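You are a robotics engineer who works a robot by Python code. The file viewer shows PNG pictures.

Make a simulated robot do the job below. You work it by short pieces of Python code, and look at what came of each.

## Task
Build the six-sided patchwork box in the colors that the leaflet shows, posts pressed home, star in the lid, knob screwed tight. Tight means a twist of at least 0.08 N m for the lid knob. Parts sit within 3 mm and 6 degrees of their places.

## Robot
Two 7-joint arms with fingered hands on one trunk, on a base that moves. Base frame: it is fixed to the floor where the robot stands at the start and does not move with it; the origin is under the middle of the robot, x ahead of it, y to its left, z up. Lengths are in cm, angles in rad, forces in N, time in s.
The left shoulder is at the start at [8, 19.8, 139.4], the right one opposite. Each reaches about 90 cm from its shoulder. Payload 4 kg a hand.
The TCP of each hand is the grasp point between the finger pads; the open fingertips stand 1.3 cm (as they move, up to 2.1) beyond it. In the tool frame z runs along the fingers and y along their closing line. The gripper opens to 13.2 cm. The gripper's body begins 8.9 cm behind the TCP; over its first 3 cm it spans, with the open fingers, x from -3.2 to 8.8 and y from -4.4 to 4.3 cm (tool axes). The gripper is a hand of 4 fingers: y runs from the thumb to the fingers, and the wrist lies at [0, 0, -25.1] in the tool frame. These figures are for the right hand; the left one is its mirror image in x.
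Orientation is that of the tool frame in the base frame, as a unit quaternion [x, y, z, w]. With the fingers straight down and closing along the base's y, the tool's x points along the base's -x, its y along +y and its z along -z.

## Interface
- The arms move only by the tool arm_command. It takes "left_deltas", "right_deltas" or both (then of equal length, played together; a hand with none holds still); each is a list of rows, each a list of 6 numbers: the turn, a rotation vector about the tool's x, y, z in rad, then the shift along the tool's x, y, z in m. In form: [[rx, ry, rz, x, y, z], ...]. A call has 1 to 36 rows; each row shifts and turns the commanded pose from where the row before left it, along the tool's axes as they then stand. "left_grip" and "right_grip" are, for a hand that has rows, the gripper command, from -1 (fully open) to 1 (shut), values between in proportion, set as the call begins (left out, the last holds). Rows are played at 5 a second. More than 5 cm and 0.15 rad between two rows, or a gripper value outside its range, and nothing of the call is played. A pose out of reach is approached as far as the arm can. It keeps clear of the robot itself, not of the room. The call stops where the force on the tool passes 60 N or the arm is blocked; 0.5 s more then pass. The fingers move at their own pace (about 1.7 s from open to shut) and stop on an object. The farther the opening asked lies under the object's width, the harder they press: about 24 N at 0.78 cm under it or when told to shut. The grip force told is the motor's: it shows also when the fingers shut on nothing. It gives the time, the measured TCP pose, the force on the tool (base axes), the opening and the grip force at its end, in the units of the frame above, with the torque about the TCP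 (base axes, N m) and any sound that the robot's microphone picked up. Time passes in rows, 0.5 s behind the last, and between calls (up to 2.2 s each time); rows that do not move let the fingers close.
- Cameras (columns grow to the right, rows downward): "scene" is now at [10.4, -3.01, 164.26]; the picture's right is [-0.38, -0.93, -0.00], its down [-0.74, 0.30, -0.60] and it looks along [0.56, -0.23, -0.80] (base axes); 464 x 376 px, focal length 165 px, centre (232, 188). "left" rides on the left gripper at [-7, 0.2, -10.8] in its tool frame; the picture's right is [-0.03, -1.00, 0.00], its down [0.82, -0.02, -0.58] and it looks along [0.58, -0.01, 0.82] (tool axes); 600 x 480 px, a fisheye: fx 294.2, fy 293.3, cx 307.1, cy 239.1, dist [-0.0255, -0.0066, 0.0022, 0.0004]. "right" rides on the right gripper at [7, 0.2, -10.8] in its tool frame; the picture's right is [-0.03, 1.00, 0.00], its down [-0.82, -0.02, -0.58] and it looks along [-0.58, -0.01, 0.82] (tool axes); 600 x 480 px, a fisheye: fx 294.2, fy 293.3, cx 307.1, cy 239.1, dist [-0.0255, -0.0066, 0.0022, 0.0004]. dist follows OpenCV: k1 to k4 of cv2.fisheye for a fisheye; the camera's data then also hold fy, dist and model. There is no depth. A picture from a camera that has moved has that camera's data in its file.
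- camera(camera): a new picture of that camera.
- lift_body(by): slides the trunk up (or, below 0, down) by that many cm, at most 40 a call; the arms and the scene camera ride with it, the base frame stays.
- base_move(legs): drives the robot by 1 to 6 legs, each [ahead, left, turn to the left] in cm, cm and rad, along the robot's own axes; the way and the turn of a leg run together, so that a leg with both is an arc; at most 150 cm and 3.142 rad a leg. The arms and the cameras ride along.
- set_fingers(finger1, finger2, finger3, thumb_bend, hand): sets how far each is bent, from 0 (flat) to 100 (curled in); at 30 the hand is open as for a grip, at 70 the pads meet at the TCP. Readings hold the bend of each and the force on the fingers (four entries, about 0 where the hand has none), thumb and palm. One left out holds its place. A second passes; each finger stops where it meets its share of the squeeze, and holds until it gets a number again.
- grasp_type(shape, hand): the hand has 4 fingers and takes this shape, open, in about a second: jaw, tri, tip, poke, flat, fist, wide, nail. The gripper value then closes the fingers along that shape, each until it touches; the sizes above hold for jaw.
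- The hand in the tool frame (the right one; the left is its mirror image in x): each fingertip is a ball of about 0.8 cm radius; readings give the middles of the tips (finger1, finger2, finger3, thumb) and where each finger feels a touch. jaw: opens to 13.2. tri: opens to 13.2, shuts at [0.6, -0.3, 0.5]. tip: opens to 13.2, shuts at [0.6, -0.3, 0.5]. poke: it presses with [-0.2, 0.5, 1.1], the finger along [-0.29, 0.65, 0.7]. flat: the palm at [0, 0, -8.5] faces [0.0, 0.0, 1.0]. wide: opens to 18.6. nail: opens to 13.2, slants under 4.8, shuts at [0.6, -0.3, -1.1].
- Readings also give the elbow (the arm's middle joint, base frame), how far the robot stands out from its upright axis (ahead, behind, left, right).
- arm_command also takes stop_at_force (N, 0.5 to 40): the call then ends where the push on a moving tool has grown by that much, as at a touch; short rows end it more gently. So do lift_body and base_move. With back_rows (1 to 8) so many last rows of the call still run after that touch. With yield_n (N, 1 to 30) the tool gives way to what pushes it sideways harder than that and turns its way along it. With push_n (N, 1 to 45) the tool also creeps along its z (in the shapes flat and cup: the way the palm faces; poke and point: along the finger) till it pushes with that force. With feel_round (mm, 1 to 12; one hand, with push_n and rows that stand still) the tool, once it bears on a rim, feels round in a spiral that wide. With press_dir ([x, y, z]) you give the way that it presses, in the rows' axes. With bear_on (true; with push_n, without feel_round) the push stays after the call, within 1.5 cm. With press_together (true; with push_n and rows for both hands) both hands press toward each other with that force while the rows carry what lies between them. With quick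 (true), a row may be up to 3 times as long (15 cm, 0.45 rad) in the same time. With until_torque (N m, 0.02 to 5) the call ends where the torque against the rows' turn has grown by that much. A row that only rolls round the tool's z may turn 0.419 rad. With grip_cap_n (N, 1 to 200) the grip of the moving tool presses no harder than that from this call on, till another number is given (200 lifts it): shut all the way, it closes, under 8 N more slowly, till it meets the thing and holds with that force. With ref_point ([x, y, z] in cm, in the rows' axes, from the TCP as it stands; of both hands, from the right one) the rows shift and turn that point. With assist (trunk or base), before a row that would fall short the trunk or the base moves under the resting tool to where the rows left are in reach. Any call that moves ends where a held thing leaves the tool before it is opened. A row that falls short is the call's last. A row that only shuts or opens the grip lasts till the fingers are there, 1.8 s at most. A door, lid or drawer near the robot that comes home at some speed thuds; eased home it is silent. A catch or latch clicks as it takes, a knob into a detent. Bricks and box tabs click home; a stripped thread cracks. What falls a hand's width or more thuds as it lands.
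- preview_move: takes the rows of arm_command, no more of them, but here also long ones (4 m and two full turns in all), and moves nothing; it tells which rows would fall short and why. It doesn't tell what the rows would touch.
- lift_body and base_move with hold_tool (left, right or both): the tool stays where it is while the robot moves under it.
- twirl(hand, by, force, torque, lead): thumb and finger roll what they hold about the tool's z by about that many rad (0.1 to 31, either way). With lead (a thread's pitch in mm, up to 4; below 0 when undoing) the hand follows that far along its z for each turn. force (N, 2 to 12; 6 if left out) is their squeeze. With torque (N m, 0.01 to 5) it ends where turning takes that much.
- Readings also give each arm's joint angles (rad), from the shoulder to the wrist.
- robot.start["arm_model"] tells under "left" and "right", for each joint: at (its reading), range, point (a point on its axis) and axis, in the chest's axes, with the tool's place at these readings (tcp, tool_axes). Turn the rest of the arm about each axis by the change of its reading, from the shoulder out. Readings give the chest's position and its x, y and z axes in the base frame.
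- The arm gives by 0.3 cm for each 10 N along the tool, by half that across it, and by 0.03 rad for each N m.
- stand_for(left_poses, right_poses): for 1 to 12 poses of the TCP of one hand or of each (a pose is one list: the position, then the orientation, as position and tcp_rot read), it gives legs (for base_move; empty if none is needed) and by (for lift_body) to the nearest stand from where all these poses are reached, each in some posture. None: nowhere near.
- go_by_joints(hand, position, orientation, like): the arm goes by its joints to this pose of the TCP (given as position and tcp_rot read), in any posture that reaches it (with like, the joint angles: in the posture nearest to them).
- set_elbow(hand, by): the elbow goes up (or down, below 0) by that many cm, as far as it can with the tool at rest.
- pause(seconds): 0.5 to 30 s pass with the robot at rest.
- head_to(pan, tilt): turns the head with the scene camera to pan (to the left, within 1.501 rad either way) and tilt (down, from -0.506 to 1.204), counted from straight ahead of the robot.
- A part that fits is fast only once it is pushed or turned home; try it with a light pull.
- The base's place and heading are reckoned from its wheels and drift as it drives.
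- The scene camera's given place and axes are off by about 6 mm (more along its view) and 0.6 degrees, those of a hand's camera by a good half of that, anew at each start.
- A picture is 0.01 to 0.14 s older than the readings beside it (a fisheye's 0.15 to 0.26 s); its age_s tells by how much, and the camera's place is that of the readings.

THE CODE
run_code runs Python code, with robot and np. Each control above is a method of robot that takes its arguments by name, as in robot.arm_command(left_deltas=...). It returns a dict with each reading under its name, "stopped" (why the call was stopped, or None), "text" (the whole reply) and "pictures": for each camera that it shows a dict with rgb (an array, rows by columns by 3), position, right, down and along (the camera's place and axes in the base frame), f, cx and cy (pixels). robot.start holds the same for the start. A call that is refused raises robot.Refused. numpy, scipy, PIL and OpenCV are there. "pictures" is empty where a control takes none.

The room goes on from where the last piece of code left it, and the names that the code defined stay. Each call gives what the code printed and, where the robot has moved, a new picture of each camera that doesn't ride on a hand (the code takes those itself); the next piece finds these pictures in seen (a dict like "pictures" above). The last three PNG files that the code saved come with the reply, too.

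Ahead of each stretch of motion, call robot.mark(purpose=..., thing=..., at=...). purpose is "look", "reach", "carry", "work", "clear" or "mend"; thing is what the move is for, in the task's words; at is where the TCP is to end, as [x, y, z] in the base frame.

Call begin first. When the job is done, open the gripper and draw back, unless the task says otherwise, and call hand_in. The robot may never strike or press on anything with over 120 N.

Request:
begin()

```text
The code runs in /workdir/runs/start0.
time_s: 0.0
left_position: [38.8, 1.23, 98.79]
left_tcp_rot: [0.0, 1.0, 0.0, -0.002]
left_contact_force: [0.3, 0.0, 0.1]
left_torque: [0.01, -0.02, 0.02]
left_finger_gap: 13.2
left_finger_force: 0.1
left_shape: jaw
left_bend: [30.0, 30.0, 30.0, 30.0]
left_finger forces: [0.1, 0.0, 0.0, 0.0, 0.0, 0.0]
left_fingertips: [[-1.81, 7.4, 0.46], [1.78, 7.35, 0.48], [1.83, -7.36, 0.46], [-1.83, -7.38, 0.58]]
left_joint angles: [-0.539, -0.387, 1.072, 1.361, 1.902, 2.801, -2.271]
left_elbow: [14.01, 16.02, 113.28]
right_position: [34.84, -29.87, 98.68]
right_tcp_rot: [0.0, 1.0, 0.0, 0.0]
right_contact_force: [0.2, -0.3, 0.5]
right_torque: [0.01, 0.03, 0.0]
right_finger_gap: 13.19
right_finger_force: 0.1
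right_shape: jaw
right_bend: [30.0, 30.0, 30.0, 30.0]
right_finger forces: [0.0, 0.0, 0.0, 0.0, 0.1, 0.0]
right_fingertips: [[1.83, 7.39, 0.53], [-1.78, 7.38, 0.48], [-1.8, -7.46, 0.48], [1.84, -7.38, 0.51]]
right_joint angles: [0.36, -0.719, 1.187, 1.569, 1.932, 2.768, 0.002]
right_elbow: [7.4, -19.87, 113.47]
trunk travel left (down, up): [-80.4, 3.6]
robot x, y, heading: [0.05, -0.39, -0.003]
stands out: [48.3, 27.5, 30.9, 38.2]
chest position: [0.2, -0.08, 139.38]
chest axes: [[1.0, 0.0, -0.0012], [0.0, 1.0, 0.0006], [0.0012, -0.0006, 1.0]]
head pan, tilt: [-0.386, 0.923]
at 0 s; pictures: scene
```

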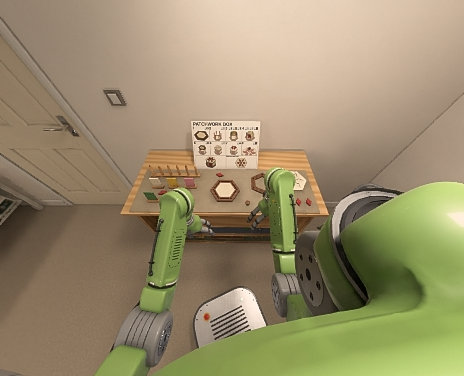

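```python
from PIL import Image
import json
def save(p,name,scale=1,crop=None):
    im=Image.fromarray(np.asarray(p['rgb']).astype(np.uint8))
    if crop: im=im.crop(crop)
    if scale!=1: im=im.resize((int(im.width*scale),int(im.height*scale)),Image.LANCZOS)
    im.save(name)
print(robot.start.keys())
print(robot.start['arm_model'])
P={}
for c in ['scene','left','right']:
    r=robot.camera(camera=c)
    P[c]=r['pictures'][c]
    print(c,{k:v for k,v in P[c].items() if k!='rgb'})
save(P['scene'],'s.png',5,(110,105,340,245))
save(P['left'],'l.png',2)
save(P['right'],'r.png',2)
```

```text
dict_keys(['stopped', 'text', 'time_s', 'left_position', 'left_tcp_rot', 'left_contact_force', 'left_torque', 'left_finger_gap', 'left_finger_force', 'left_shape', 'left_bend', 'left_finger forces', 'left_fingertips', 'left_joint angles', 'left_elbow', 'right_position', 'right_tcp_rot', 'right_contact_force', 'right_torque', 'right_finger_gap', 'right_finger_force', 'right_shape', 'right_bend', 'right_finger forces', 'right_fingertips', 'right_joint angles', 'right_elbow', 'trunk travel left (down, up)', 'robot x, y, heading', 'stands out', 'chest position', 'chest axes', 'head pan, tilt', 'pictures', 'arm_model'])
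{'left': {'at': [-0.53983, -0.38816, 1.07181, 1.36118, 1.90241, 2.80056, -2.27015], 'range': [[-1.8675, 1.8675], [-1.15192, 2.16421], [-0.45379, 1.65806], [0.03491, 2.56563], [-2.86234, 2.86234], [-2.86234, 2.86234], [-3.00197, 3.00197]], 'point': [[7.83, 19.84, 10.02], [7.84, 19.83, 0.01], [2.4, 23.09, -15.54], [13.91, 16.19, -26.27], [22.77, 10.88, -25.0], [38.6, 1.4, -15.5], [38.61, 1.4, -22.5]], 'axis': [[-0.0012, 0.0006, 1.0], [-0.514, -0.8578, -0.0001], [-0.514, -0.8578, -0.0001], [-0.514, -0.8578, -0.0001], [-0.7626, 0.457, -0.4577], [-0.558, 0.663, 0.499], [-0.0013, 0.0007, 1.0]], 'slides': [False, False, False, False, False, False, False], 'tcp': [38.63, 1.38, -40.64], 'tool_axes': [[-1.0, 0.0001, -0.0013], [0.0001, 1.0, -0.0007], [0.0013, -0.0007, -1.0]]}, 'right': {'at': [0.36024, -0.71942, 1.18613, 1.56888, 1.93225, 2.76809, 0.00122], 'range': [[-1.8675, 1.8675], [-1.15192, 2.16421], [-0.45379, 1.65806], [0.03491, 2.56563], [-2.86234, 2.86234], [-2.86234, 2.86234], [-3.00197, 3.00197]], 'point': [[7.83, -19.67, 10.04], [7.84, -19.68, 0.03], [-2.5, -15.78, -12.61], [7.6, -19.59, -25.98], [17.28, -23.23, -24.81], [34.62, -29.77, -15.48], [34.63, -29.77, -22.48]], 'axis': [[0.0012, -0.0006, -1.0], [-0.3525, -0.9358, 0.0001], [-0.3525, -0.9358, 0.0001], [-0.3525, -0.9358, 0.0001], [0.836, -0.3149, 0.4495], [0.8667, 0.0007, -0.4988], [0.0016, -0.0005, -1.0]], 'slides': [False, False, False, False, False, False, False], 'tcp': [34.66, -29.78, -40.61], 'tool_axes': [[-1.0, 0.0001, -0.0016], [0.0001, 1.0, -0.0005], [0.0016, -0.0005, -1.0]]}}
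scene {'position': array([ 10.4 ,  -3.01, 164.26]), 'right': array([-3.763e-01, -9.265e-01, -1.000e-04]), 'down': array([-0.7395,  0.3004, -0.6024]), 'along': array([ 0.5582, -0.2266, -0.7982]), 'f': 164.9, 'cx': 232.0, 'cy': 188.0, 'age_s': 0.142}
left {'position': array([ 46.01,   1.36, 109.49]), 'right': array([ 2.560e-02, -9.997e-01,  6.000e-04]), 'down': array([-0.815 , -0.0206,  0.5791]), 'along': array([-0.579 , -0.0153, -0.8152]), 'f': 294.2, 'cx': 307.1, 'cy': 239.1, 'fy': 293.3, 'dist': array([-0.0255, -0.0066,  0.0022,  0.0004]), 'model': 'fisheye', 'age_s': 0.213}
right {'position': array([ 27.88, -29.9 , 109.51]), 'right': array([0.0255, 0.9997, 0.0011]), 'down': array([ 0.8162, -0.0215,  0.5774]), 'along': array([ 0.5772, -0.0138, -0.8164]), 'f': 294.2, 'cx': 307.1, 'cy': 239.1, 'fy': 293.3, 'dist': array([-0.0255, -0.0066,  0.0022,  0.0004]), 'model': 'fisheye', 'age_s': 0.193}
at 0 s; pictures: s.png, l.png, r.png
```

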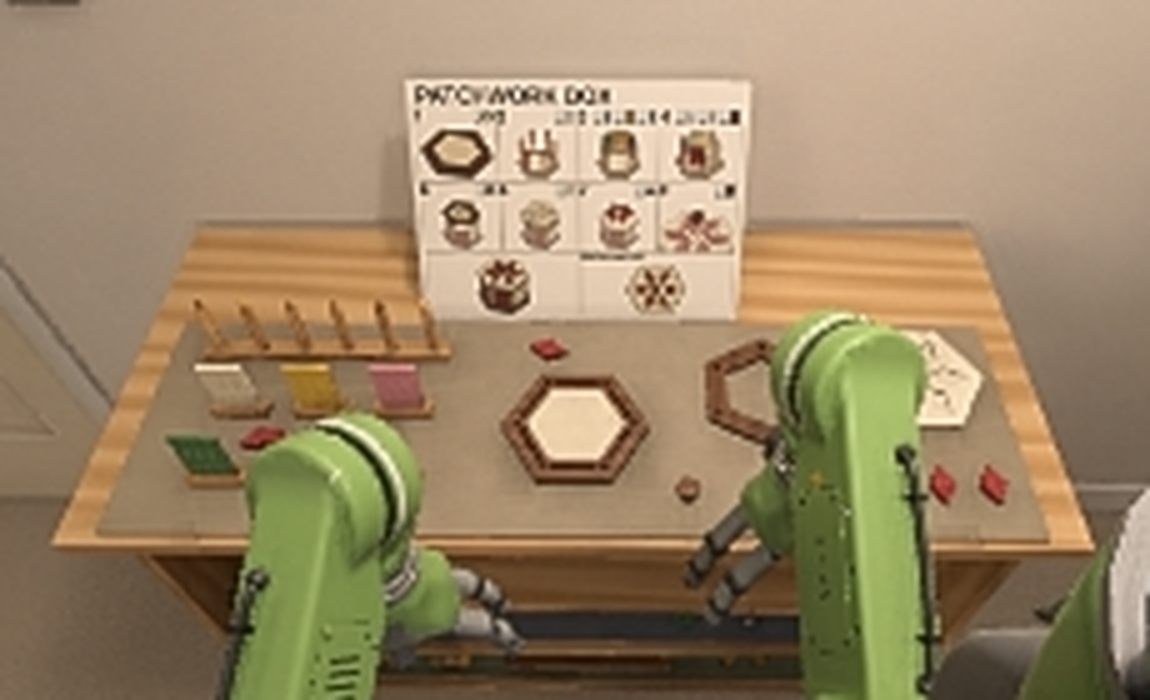

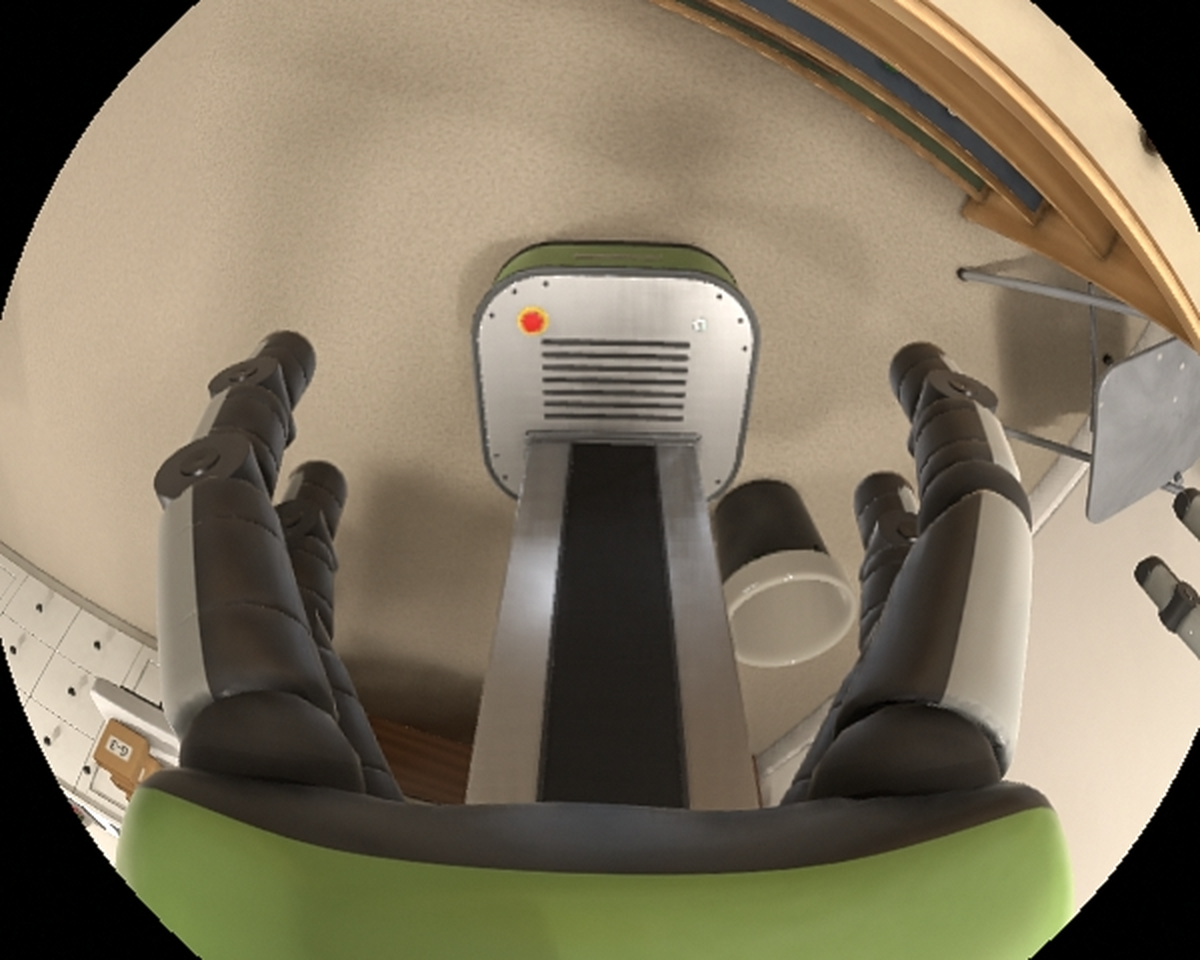

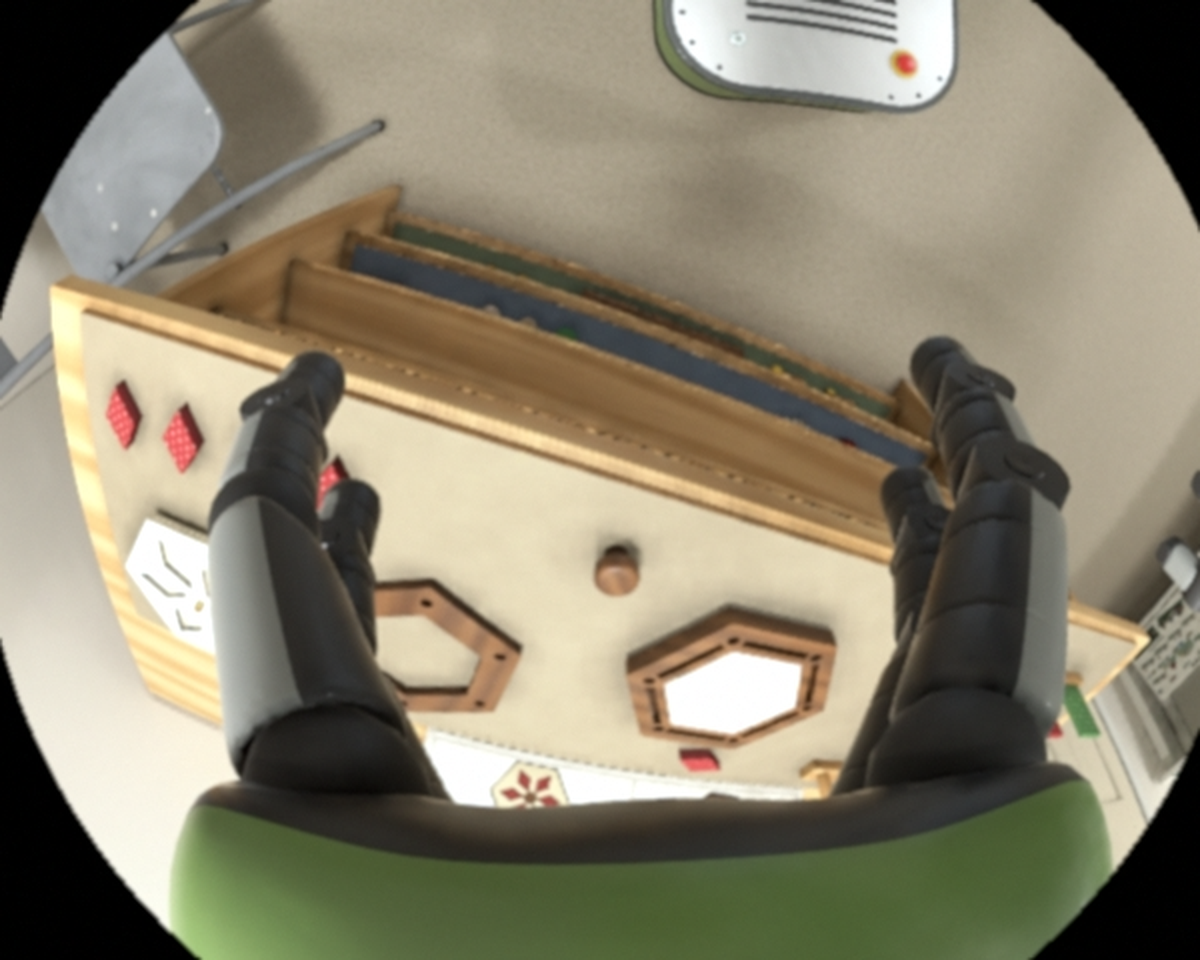

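```python
import cv2
from scipy.spatial.transform import Rotation as Rot
from scipy.optimize import least_squares
np.set_printoptions(precision=3,suppress=True,linewidth=160)
def camR(p): return np.array([p['right'],p['down'],p['along']],float).T
def ray(p,u,v):
    if p.get('model')=='fisheye':
        x=(u-p['cx'])/p['f']; y=(v-p['cy'])/p['fy']; td=np.hypot(x,y); k=p['dist']; t=td
        for _ in range(20):
            t=td/(1+k[0]*t**2+k[1]*t**4+k[2]*t**6+k[3]*t**8)
        s=np.sin(t)/max(td,1e-9); d=np.array([x*s,y*s,np.cos(t)])
    else:
        d=np.array([(u-p['cx'])/p['f'],(v-p['cy'])/p['f'],1.]); d/=np.linalg.norm(d)
    return camR(p)@d
def proj(p,X):
    X=np.asarray(X,float); c=(X-p['position'])@camR(p)
    if p.get('model')=='fisheye':
        r=np.hypot(c[...,0],c[...,1]); t=np.arctan2(r,c[...,2]); k=p['dist']
        td=t*(1+k[0]*t**2+k[1]*t**4+k[2]*t**6+k[3]*t**8); s=td/np.maximum(r,1e-9)
        return np.stack([p['cx']+p['f']*c[...,0]*s,p['cy']+p['fy']*c[...,1]*s],-1)
    return np.stack([p['cx']+p['f']*c[...,0]/c[...,2],p['cy']+p['f']*c[...,1]/c[...,2]],-1)
def onz(p,u,v,z):
    d=ray(p,u,v); return p['position']+d*(z-p['position'][2])/d[2]
def tri(obs):
    A=np.zeros((3,3));b=np.zeros(3)
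    for p,u,v in obs:
        d=ray(p,u,v);M=np.eye(3)-np.outer(d,d);A+=M;b+=M@p['position']
    X=np.linalg.solve(A,b)
    return X,[np.linalg.norm(np.cross(X-p['position'],ray(p,u,v))) for p,u,v in obs]
S=P['scene'];Rr=P['right']
def sp(x,y): return (110+(x+.5)/5-.5,105+(y+.5)/5-.5)
for n,a,b in [('knob',(688,488),(617,572)),('red1',(993,484),(123,415)),('red2',(943,484),(183,438)),('red3',(548,349),(699,760)),('tabcorner',(1092,547),(54,287)),('base c',(575,426),(732,690)),('tabL',(54,543),(1148,636))]:
    print(n,tri([(S,*sp(*a)),(Rr,b[0]/2,b[1]/2)]))
```

```text
knob (array([ 54.579, -30.455,  82.405]), [np.float64(0.12432570578856268), np.float64(0.1243045249307555)])
red1 (array([ 40.435, -62.553,  84.207]), [np.float64(0.5718755433763499), np.float64(0.571849820596617)])
red2 (array([ 42.954, -57.902,  83.455]), [np.float64(0.5523759996220039), np.float64(0.5523433763713724)])
red3 (array([ 81.351, -22.739,  82.48 ]), [np.float64(0.13553024172855768), np.float64(0.13561461819724804)])
tabcorner (array([ 30.323, -68.477,  82.566]), [np.float64(0.4391748262353689), np.float64(0.4391598357672967)])
base c (array([ 67.595, -21.377,  83.16 ]), [np.float64(0.06359338172492576), np.float64(0.06369920613544564)])
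tabL (array([75.394, 38.688, 81.195]), [np.float64(0.27060751054979165), np.float64(0.27067716731239266)])
at 0 s; pictures: none, as the robot has not moved
```

```python
from PIL import ImageDraw
TH=-0.39
def Rz(a): return np.array([[np.cos(a),-np.sin(a),0],[np.sin(a),np.cos(a),0],[0,0,1]])
RT=Rz(TH)
def T2B(t): return np.asarray(t,float)@RT.T
def B2T(b): return np.asarray(b,float)@RT
def top(p,z,ur,vr,ppc=10,name=None,grid=5):
    # table-frame top view: up = +u (away), left = +v
    us=np.arange(ur[1],ur[0],-1/ppc); vs=np.arange(vr[1],vr[0],-1/ppc)
    U,V=np.meshgrid(us,vs,indexing='ij')
    X=T2B(np.stack([U,V,np.full_like(U,z)],-1))
    px=proj(p,X).astype(np.float32)
    im=cv2.remap(np.asarray(p['rgb']).astype(np.uint8),px[...,0],px[...,1],cv2.INTER_CUBIC)
    I=Image.fromarray(im)
    if grid:
        d=ImageDraw.Draw(I)
        for u in np.arange(np.ceil(ur[0]/grid)*grid,ur[1],grid):
            y=(ur[1]-u)*ppc; d.line([(0,y),(12,y)],fill=(0,0,255)); d.text((14,y-5),'%g'%u,fill=(0,0,255))
            for v in np.arange(np.ceil(vr[0]/grid)*grid,vr[1],grid):
                x=(vr[1]-v)*ppc; d.line([(x-2,y),(x+2,y)],fill=(0,0,255)); d.line([(x,y-2),(x,y+2)],fill=(0,0,255))
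        for v in np.arange(np.ceil(vr[0]/grid)*grid,vr[1],grid):
            x=(vr[1]-v)*ppc; d.line([(x,0),(x,12)],fill=(0,0,255)); d.text((x-8,14),'%g'%v,fill=(0,0,255))
    if name: I.save(name)
    return I
top(S,81.3,(48,110),(-58,70),10,'a.png')
top(Rr,81.3,(48,110),(-58,70),10,'b.png')
save(S,'c.png',14,(188,118,263,172))
```

```text
at 0 s; pictures: a.png, b.png, c.png
```

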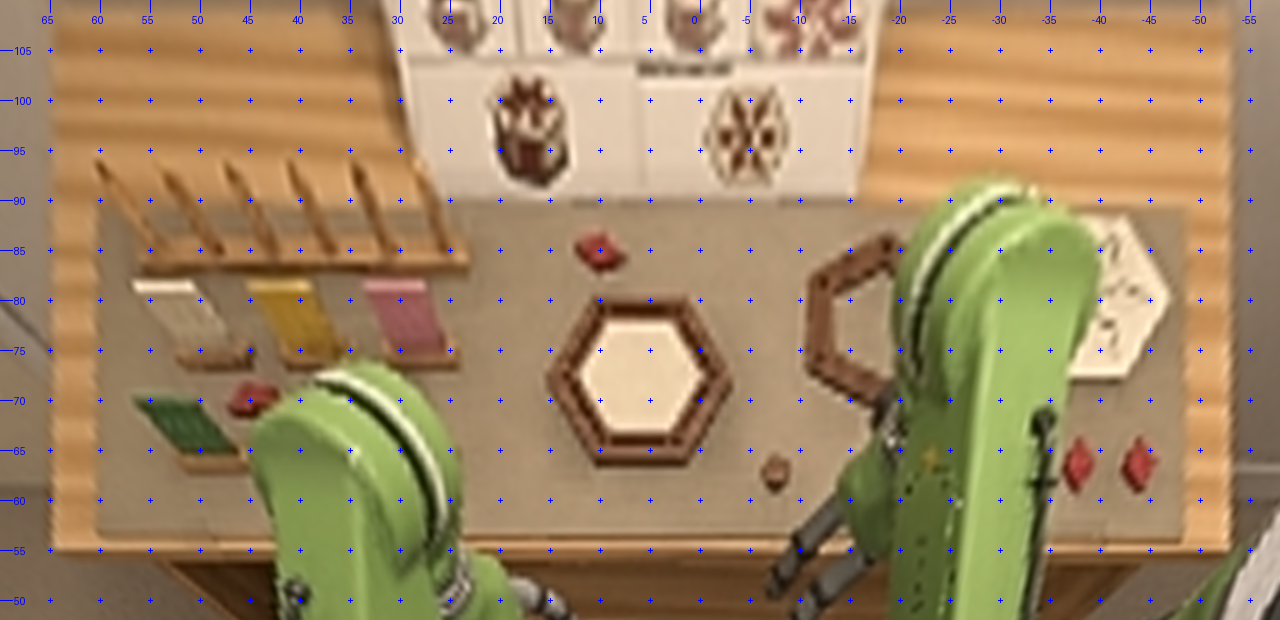

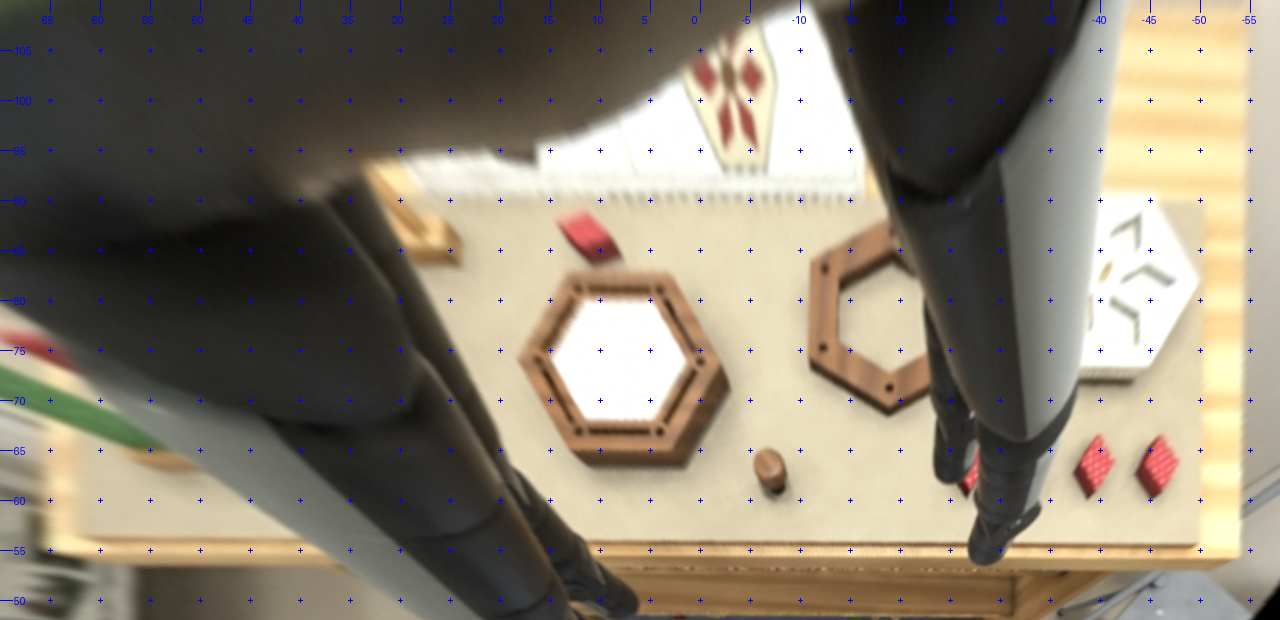

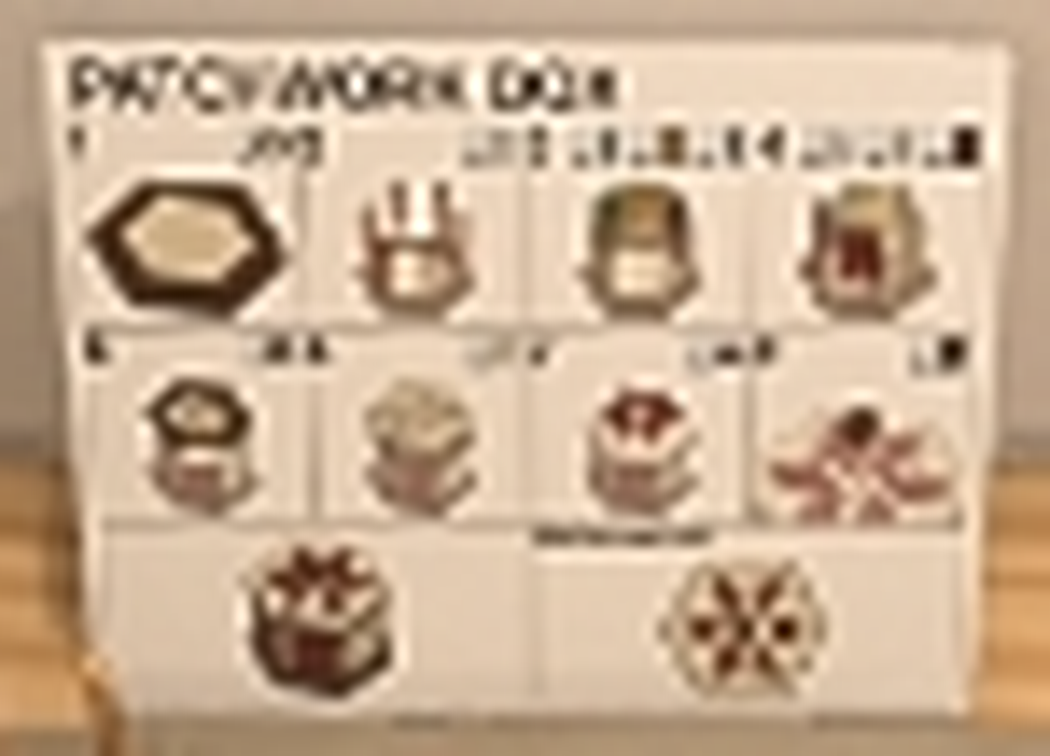

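```python
L=P['left']
print('button',tri([(S,207,317),(L,532/2,321/2)]))
X,_=tri([(S,207,317),(L,532/2,321/2)])
for zz in (X[2]-2,10,3):
    print(zz,onz(L,615/2,270/2,zz),onz(L,615/2,243/2,zz),onz(L,475/2,320/2,zz),onz(L,760/2,320/2,zz))
# shelf front
print('shelf',[B2T(onz(Rr,*q,z)) for q,z in [((400/2,186/2),0),((400/2,212/2),8)]])
AM=robot.start['arm_model']
def fk(hand,q,allp=False):
    m=AM[hand]; R=np.eye(3); t=np.zeros(3); pts=[];axs=[]
    for i in range(7):
        p=np.array(m['point'][i]);a=np.array(m['axis'][i]);a=a/np.linalg.norm(a)
        pts.append(R@p+t);axs.append(R@a)
        Ri=Rot.from_rotvec(a*(q[i]-m['at'][i])).as_matrix()
        t=R@(p-Ri@p)+t; R=R@Ri
    pos=R@np.array(m['tcp'])+t; Rt=R@np.array(m['tool_axes']).T
    return (pos,Rt,pts,axs) if allp else (pos,Rt)
def ik(hand,pos,Rt,q0=None,w=0.02):
    m=AM[hand]; rg=np.array(m['range']); q0=np.array(m['at'] if q0 is None else q0)
    q0=np.clip(q0,rg[:,0]+.051,rg[:,1]-.051)
    def f(q):
        p,R=fk(hand,q); return np.r_[p-pos,30*Rot.from_matrix(R@Rt.T).as_rotvec(),w*(q-q0)]
    s=least_squares(f,q0,bounds=(rg[:,0]+.05,rg[:,1]-.05))
    return s.x,np.linalg.norm(s.fun[:6])
def Rdown(yaw): return Rz(yaw)@np.diag([-1.,1,-1])
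for dz in (-56,-46,-40,-30):
    out=[]
    for d in range(20,70,4):
        q,e=ik('left',np.array([7.8+d,19.8,dz]),Rdown(0))
        out.append('%d:%.1f'%(d,e))
    print(dz,out)
for yaw in np.arange(-3,3.2,.5):
    q,e=ik('left',np.array([7.8+48,10,-46]),Rdown(yaw));print('L',yaw,q,round(e,2))
for yaw in np.arange(-3,3.2,1.):
    q,e=ik('right',np.array([7.8+48,-10,-46]),Rdown(yaw));print('R',yaw,q,round(e,2))
```

```text
button (array([14.477, 13.401, 23.257]), [np.float64(0.12317740654997915), np.float64(0.12316349602279145)])
21.257300098265958 [22.398  0.584 21.257] [26.749  0.698 21.257] [14.044 22.864 21.257] [ 15.262 -22.958  21.257]
10 [19.385  0.485 10.   ] [24.292  0.613 10.   ] [ 9.965 25.608 10.   ] [ 11.34  -26.061  10.   ]
3 [17.512  0.424  3.   ] [22.764  0.561  3.   ] [ 7.429 27.314  3.   ] [  8.9  -27.99   3.  ]
shelf [array([ 60.644, -51.143,   0.   ]), array([ 63.639, -47.356,   8.   ])]
-56 ['20:0.0', '24:0.0', '28:0.0', '32:0.0', '36:0.0', '40:0.0', '44:0.0', '48:0.0', '52:0.0', '56:0.0', '60:2.2', '64:5.1', '68:8.0']
-46 ['20:0.0', '24:0.0', '28:0.0', '32:0.0', '36:0.0', '40:0.0', '44:0.0', '48:0.0', '52:0.0', '56:0.0', '60:0.0', '64:2.0', '68:5.0']
-40 ['20:0.0', '24:0.0', '28:0.0', '32:0.0', '36:0.0', '40:0.0', '44:0.0', '48:0.0', '52:0.0', '56:0.0', '60:0.0', '64:0.7', '68:3.8']
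-30 ['20:5.9', '24:4.1', '28:3.6', '32:3.6', '36:2.9', '40:1.4', '44:0.0', '48:0.0', '52:0.0', '56:0.0', '60:0.0', '64:0.0', '68:2.6']
L -3.0 [-0.402 -0.767  1.608  0.085  1.799  0.303 -2.952] 29.63
L -2.5 [-0.588 -0.559  1.608  0.085  2.207  0.903 -2.952] 25.34
L -2.0 [-0.505 -0.369  1.608  0.085  2.413  1.273 -2.952] 18.23
L -1.5 [-0.354 -0.144  1.506  0.085  2.526  1.567 -2.952] 9.57
L -1.0 [-0.202  0.088  1.323  0.111  2.558  1.845 -2.952] 0.0
L -0.5 [-0.202  0.197  0.67   0.941  2.316  2.276 -2.694] 0.0
L 0.0 [-0.202  0.216  0.62   0.985  2.301  2.299 -2.209] 0.0
L 0.5 [-0.202  0.235  0.572  1.026  2.287  2.32  -1.723] 0.0
L 1.0 [-0.202  0.253  0.525  1.065  2.274  2.339 -1.236] 0.0
L 1.5 [-0.202  0.272  0.48   1.101  2.262  2.357 -0.748] 0.0
L 2.0 [-0.202  0.29   0.438  1.134  2.251  2.372 -0.259] 0.0
L 2.5 [-0.202  0.307  0.399  1.164  2.241  2.386  0.232] 0.0
L 3.0 [-0.202  0.322  0.362  1.191  2.233  2.398  0.723] 0.0
R -3.0 [-0.03   0.584 -0.211  1.629  1.91   2.812  2.952] 14.8
R -2.0 [-0.2    0.302  0.408  1.157  2.246  2.381  2.874] 0.0
R -1.0 [-0.2    0.27   0.484  1.099  2.265  2.354  1.893] 0.0
R 0.0 [-0.2    0.235  0.569  1.03   2.288  2.32   0.916] 0.0
R 1.0 [-0.2    0.2    0.659  0.952  2.314  2.281 -0.058] 0.0
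R 2.0 [-0.2    0.167  0.751  0.867  2.343  2.237 -1.029] 0.0
R 3.0 [-0.2    0.138  0.841  0.777  2.372  2.19  -2.   ] 0.0
at 0 s; pictures: none, as the robot has not moved
```

```python
st=dict(robot.start)
def upd(r):
    for k,v in r.items():
        if k not in('pictures',): st[k]=v
    return r
def brief(r,h=None):
    hs=[h] if h else ['left','right']
    s='t=%.1f stop=%s'%(r['time_s'],r.get('stopped'))
    for h in hs:
        if h+'_position' in r:
            s+='\n %s T%s F%s M%s gap %s gf %s'%(h,B2T(r[h+'_position']).round(2),B2T(r[h+'_contact_force']).round(1),B2T(r[h+'_torque']).round(2),r[h+'_finger_gap'],r[h+'_finger_force'])
    print(s)
d=T2B([26,7,0])-np.array([0.05,-0.39,0]); v=Rz(0.195)@d/0.9937
robot.mark(purpose='reach',thing='box parts on the table',at=T2B([64.8,8.2,98.8]).tolist())
r=upd(robot.base_move(legs=[[float(v[0]),float(v[1]),-0.387]]))
print(r['text'])
r=upd(robot.head_to(pan=0.0,tilt=1.05))
for c in ['scene','left','right']:
    P[c+'1']=robot.camera(camera=c)['pictures'][c]
top(P['scene1'],81.3,(48,110),(-58,70),10,'a.png')
save(P['left1'],'l.png',2)
save(P['right1'],'r.png',2)
```

```text
time_s: 2.6
left_position: [62.56, -17.04, 98.63]
left_tcp_rot: [0.199, 0.98, 0.001, -0.001]
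left_contact_force: [-0.9, 0.2, -0.1]
left_torque: [0.0, 0.03, 0.0]
left_finger_gap: 13.2
left_finger_force: 0.0
left_shape: jaw
left_bend: [30.0, 30.0, 30.0, 30.0]
left_finger forces: [0.1, 0.1, 0.0, 0.0, 0.1, 0.0]
left_fingertips: [[-1.81, 7.4, 0.46], [1.78, 7.35, 0.48], [1.83, -7.36, 0.46], [-1.83, -7.38, 0.58]]
left_joint angles: [-0.539, -0.389, 1.075, 1.358, 1.901, 2.801, -2.272]
left_elbow: [45.35, 6.31, 113.15]
right_position: [46.61, -44.28, 98.62]
right_tcp_rot: [0.199, 0.98, 0.002, -0.002]
right_contact_force: [1.0, 0.1, 0.0]
right_torque: [0.02, 0.0, -0.01]
right_finger_gap: 13.19
right_finger_force: 0.1
right_shape: jaw
right_bend: [30.0, 30.0, 30.0, 30.0]
right_finger forces: [0.0, 0.1, 0.1, 0.1, 0.0, 0.0]
right_fingertips: [[1.83, 7.39, 0.53], [-1.78, 7.38, 0.48], [-1.8, -7.46, 0.48], [1.84, -7.38, 0.51]]
right_joint angles: [0.36, -0.719, 1.19, 1.564, 1.93, 2.77, -0.002]
right_elbow: [25.67, -24.22, 113.67]
trunk travel left (down, up): [-80.4, 3.6]
robot x, y, heading: [25.82, -2.63, -0.401]
stands out: [48.5, 27.5, 30.9, 38.2]
chest position: [26.36, -3.29, 139.4]
chest axes: [[0.9208, -0.39, -0.0025], [0.39, 0.9208, 0.0006], [0.0021, -0.0015, 1.0]]
head pan, tilt: [-0.386, 0.923]
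at 4 s; pictures: scene, a.png, l.png, r.png
```

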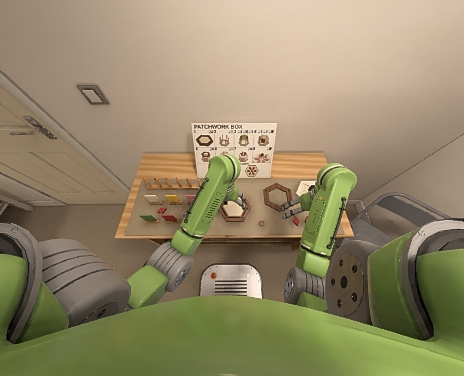

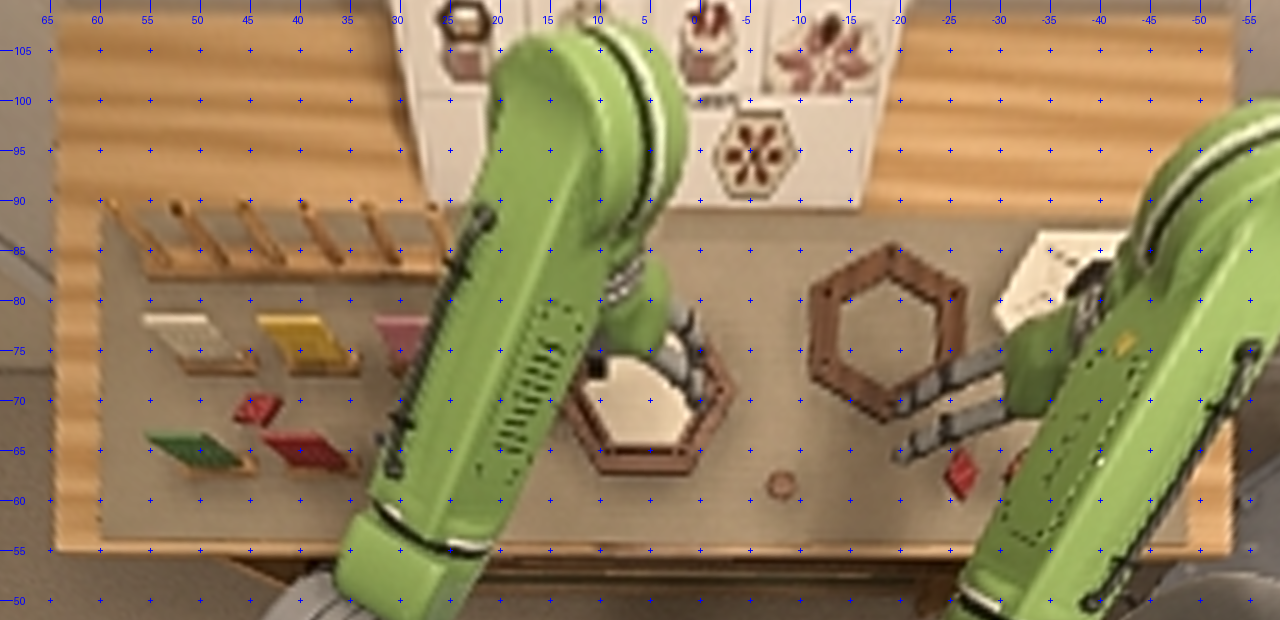

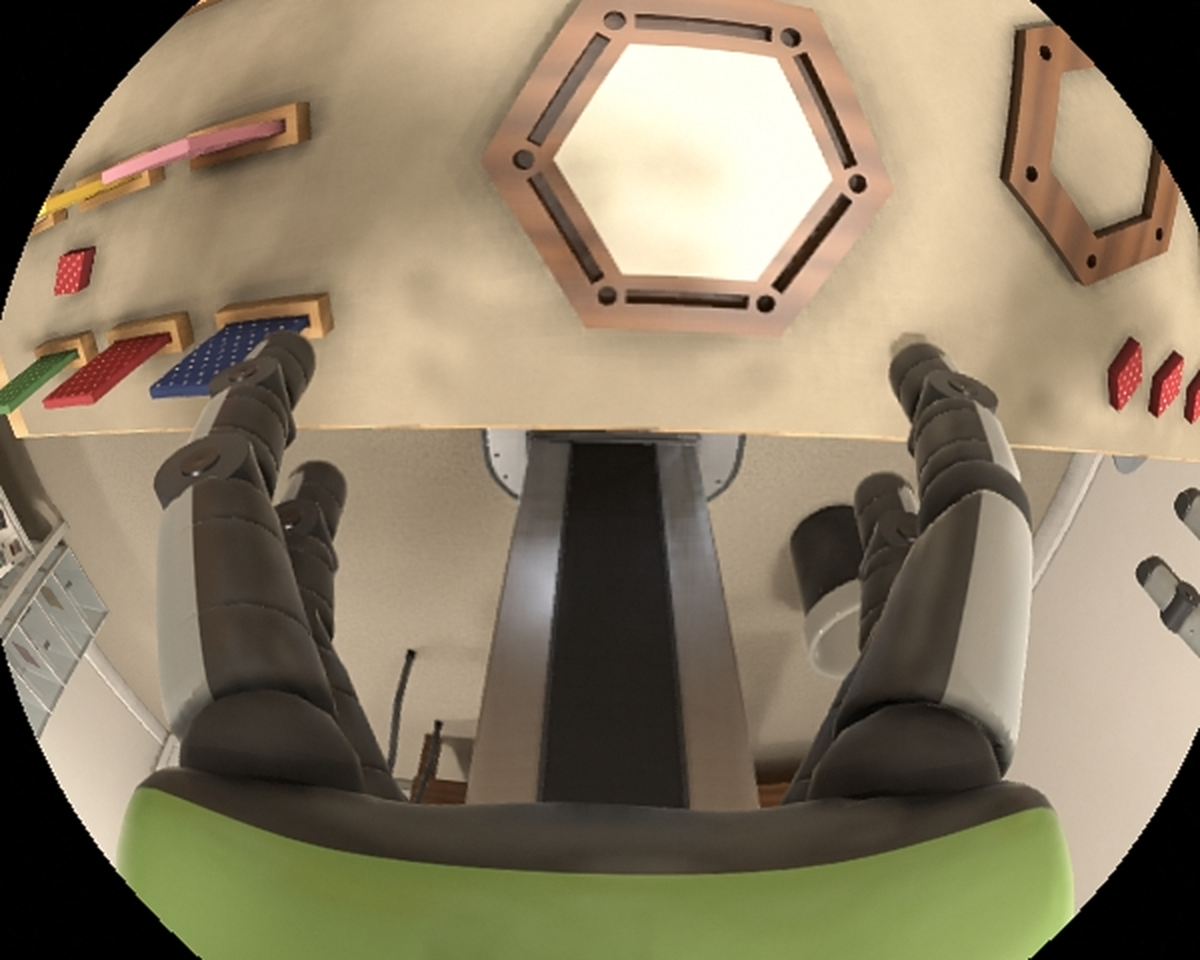

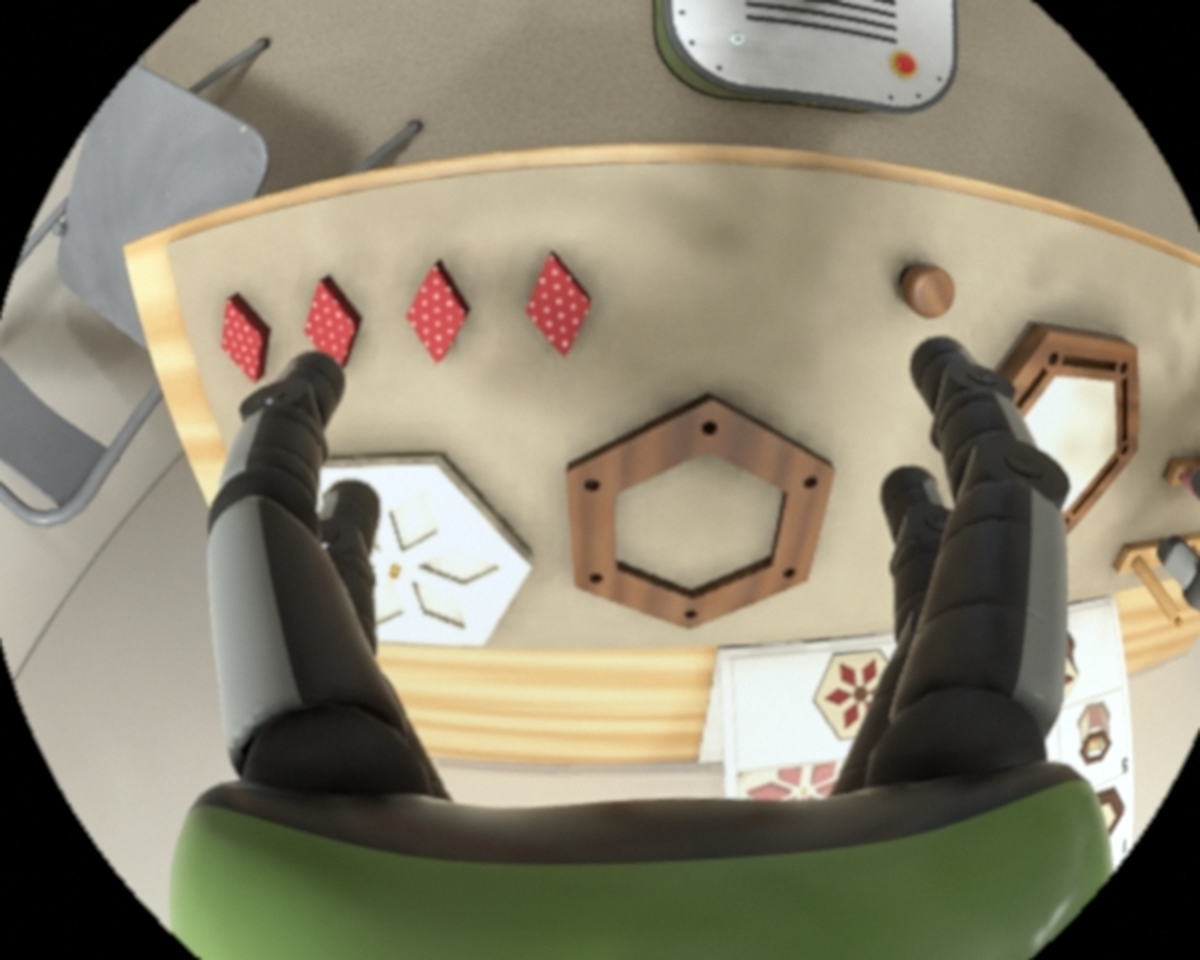

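```python
S1=P['scene1']
for n,a,b in [('TL',sp(406,79),(192.3,122.5)),('TR',sp(753,81),(277.3,122.3)),('BR',sp(738,319),(271,178))]:
    X,e=tri([(S,*a),(S1,*b)]);print(n,B2T(X),e)
def pose(h):
    return np.array(st[h+'_position'],float),Rot.from_quat(st[h+'_tcp_rot']).as_matrix()
def RD(yaw,tilt=0,roll=0):
    # tool orientation in base frame; yaw in table frame; tilt about tool y
    return RT@Rz(yaw)@np.diag([-1.,1,-1])@Rot.from_rotvec([roll,tilt,0]).as_matrix()
from scipy.interpolate import PchipInterpolator
def path(p0,R0,wps,vmax=4.0,wmax=0.14,nmin=2,ease=True,smooth=0.0):
    # wps: list of (pos_base,R); returns list of poses
    ps=[np.array(p0,float)]+[np.array(w[0],float) for w in wps]; Rs=[R0]+[w[1] for w in wps]
    dp=[];dR=[]
    for i in range(len(wps)):
        rv=Rot.from_matrix(Rs[i].T@Rs[i+1]).as_rotvec()
        n=max(2,int(40*max(np.linalg.norm(ps[i+1]-ps[i])/vmax,np.linalg.norm(rv)/wmax)))
        for k in range(n):
            dp.append(ps[i]+(ps[i+1]-ps[i])*k/n); dR.append(Rs[i]@Rot.from_rotvec(rv*k/n).as_matrix())
    dp.append(ps[-1]);dR.append(Rs[-1]);dp=np.array(dp);M=len(dp)-1
    if smooth>0:
        from scipy.ndimage import gaussian_filter1d
        pad=int(smooth*40*4)+1
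        pad=min(pad,M)
        ext=np.vstack([2*dp[0]-dp[pad:0:-1],dp,2*dp[-1]-dp[-2:-pad-2:-1]])
        dp=gaussian_filter1d(ext,smooth*40,axis=0,mode='nearest')[pad:pad+M+1]; dp[-1]=ps[-1]
    N=max(nmin,int(np.ceil(M/40))+(2 if ease else 0))
    w=np.ones(N)
    if ease and N>=4: w[0]=.4;w[1]=.8;w[-1]=.3;w[-2]=.7
    s=np.cumsum(w)/w.sum()
    return [(dp[int(round(x*M))],dR[int(round(x*M))]) for x in s]
def torows(p0,R0,poses):
    rows=[];p,R=p0,R0
    for q,Q in poses:
        rows.append(np.r_[Rot.from_matrix(R.T@Q).as_rotvec(),R.T@(q-p)/100].tolist());p,R=q,Q
    return rows
def plan(h,wps,**k):
    p0,R0=pose(h)
    return torows(p0,R0,path(p0,R0,[(T2B(w[0]),w[1]) for w in wps],**k))
def campred(h,pT,R):
    c=dict(P[h]); sg=-1 if h=='left' else 1
    c['position']=T2B(pT)+R@np.array([7*sg,.2,-10.8])
    p0=np.array(robot.start[h+'_position']);R0=Rot.from_quat(robot.start[h+'_tcp_rot']).as_matrix()
    for k in('right','down','along'): c[k]=R@R0.T@P[h][k]
    return c
print(B2T(RD(0,-1.4)[:,2]),B2T(RD(0,1.4)[:,2]))
```

```text
TL [103.345  26.073 109.279] [np.float64(0.39757302467594563), np.float64(0.3976437335280988)]
TR [102.194 -15.434 109.885] [np.float64(0.1657799312566937), np.float64(0.16582071633936907)]
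BR [ 85.315 -14.99   86.688] [np.float64(0.16513205222221186), np.float64(0.16518519073456295)]
[ 0.985  0.    -0.17 ] [-0.985 -0.    -0.17 ]
at 4 s; pictures: none, as the robot has not moved
```

```python
rows=plan('left',[([82,7,100],RD(0,-1.6))])
pv=robot.preview_move(left_deltas=rows);print(len(rows),pv['text'])
```

```text
14 every row is in reach
left fingertips at the last pose, as now bent (base frame): [[81.6, -18.0, 101.8], [81.7, -18.0, 98.2], [76.1, -31.7, 98.2], [76.0, -31.7, 101.8]]
at 4 s; pictures: scene
```

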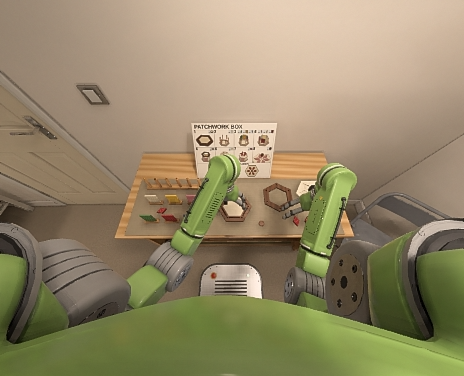

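```python
def arm(h,rows,grip=None,show=True,**k):
    a={h+'_deltas':rows}
    if grip is not None: a[h+'_grip']=float(grip)
    r=upd(robot.arm_command(**a,**k))
    if show:
        brief(r,h)
        ex={k:v for k,v in r.items() if k not in robot.start and k!='pictures'}
        if ex: print(ex)
    return r
def shot(c,key=None):
    p=robot.camera(camera=c)['pictures'][c]
    if c!='scene': p['tcp']=pose(c)
    if key: P[key]=p
    return p
robot.mark(purpose='look',thing='leaflet',at=T2B([82,7,100]).tolist())
r=arm('left',rows)
print(r['text'])
p=shot('left','leaf');save(p,'l.png',2.5)
p=shot('scene','scene2');top(p,81.3,(48,110),(-58,70),10,'a.png')
```

```text
t=7.7 stop=None
 left T[81.82  7.05 99.88] F[-0.  -0.7 -0.4] M[-0.04  0.01 -0.01] gap 13.2 gf 0.1
{"left joints allow a turn about the tool's z of": [2.967, -2.967]}
time_s: 7.7
left_position: [78.36, -24.59, 99.88]
left_tcp_rot: [0.135, 0.685, -0.139, 0.702]
left_contact_force: [-0.3, -0.6, -0.4]
left_torque: [-0.03, 0.02, -0.01]
left_finger_gap: 13.2
left_finger_force: 0.1
left_shape: jaw
left_bend: [30.0, 30.0, 30.0, 30.0]
left_finger forces: [0.0, 0.1, 0.1, 0.1, 0.0, 0.1]
left_fingertips: [[-1.81, 7.4, 0.46], [1.78, 7.35, 0.48], [1.83, -7.36, 0.46], [-1.83, -7.38, 0.58]]
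left_joint angles: [-0.698, -0.127, 0.065, 1.545, 1.211, 0.836, -0.052]
left_elbow: [41.51, 11.53, 105.17]
right_position: [46.57, -44.15, 98.8]
right_tcp_rot: [0.199, 0.98, 0.001, -0.001]
right_contact_force: [0.1, -0.2, -0.5]
right_torque: [0.0, 0.0, 0.02]
right_finger_gap: 13.19
right_finger_force: 0.1
right_shape: jaw
right_bend: [30.0, 30.0, 30.0, 30.0]
right_finger forces: [0.0, 0.1, 0.0, 0.0, 0.0, 0.0]
right_fingertips: [[1.83, 7.39, 0.53], [-1.78, 7.38, 0.48], [-1.8, -7.46, 0.48], [1.84, -7.38, 0.51]]
right_joint angles: [0.361, -0.723, 1.197, 1.562, 1.927, 2.773, -0.003]
right_elbow: [25.47, -24.23, 113.37]
left joints allow a turn about the tool's z of: [2.967, -2.967]
trunk travel left (down, up): [-80.4, 3.6]
robot x, y, heading: [25.81, -2.62, -0.401]
stands out: [58.2, 27.5, 29.3, 38.2]
chest position: [26.19, -3.13, 139.29]
chest axes: [[0.9208, -0.3899, -0.0011], [0.3899, 0.9208, 0.0005], [0.0008, -0.0009, 1.0]]
head pan, tilt: [0.0, 1.051]
at 8 s; pictures: scene, l.png, a.png
```

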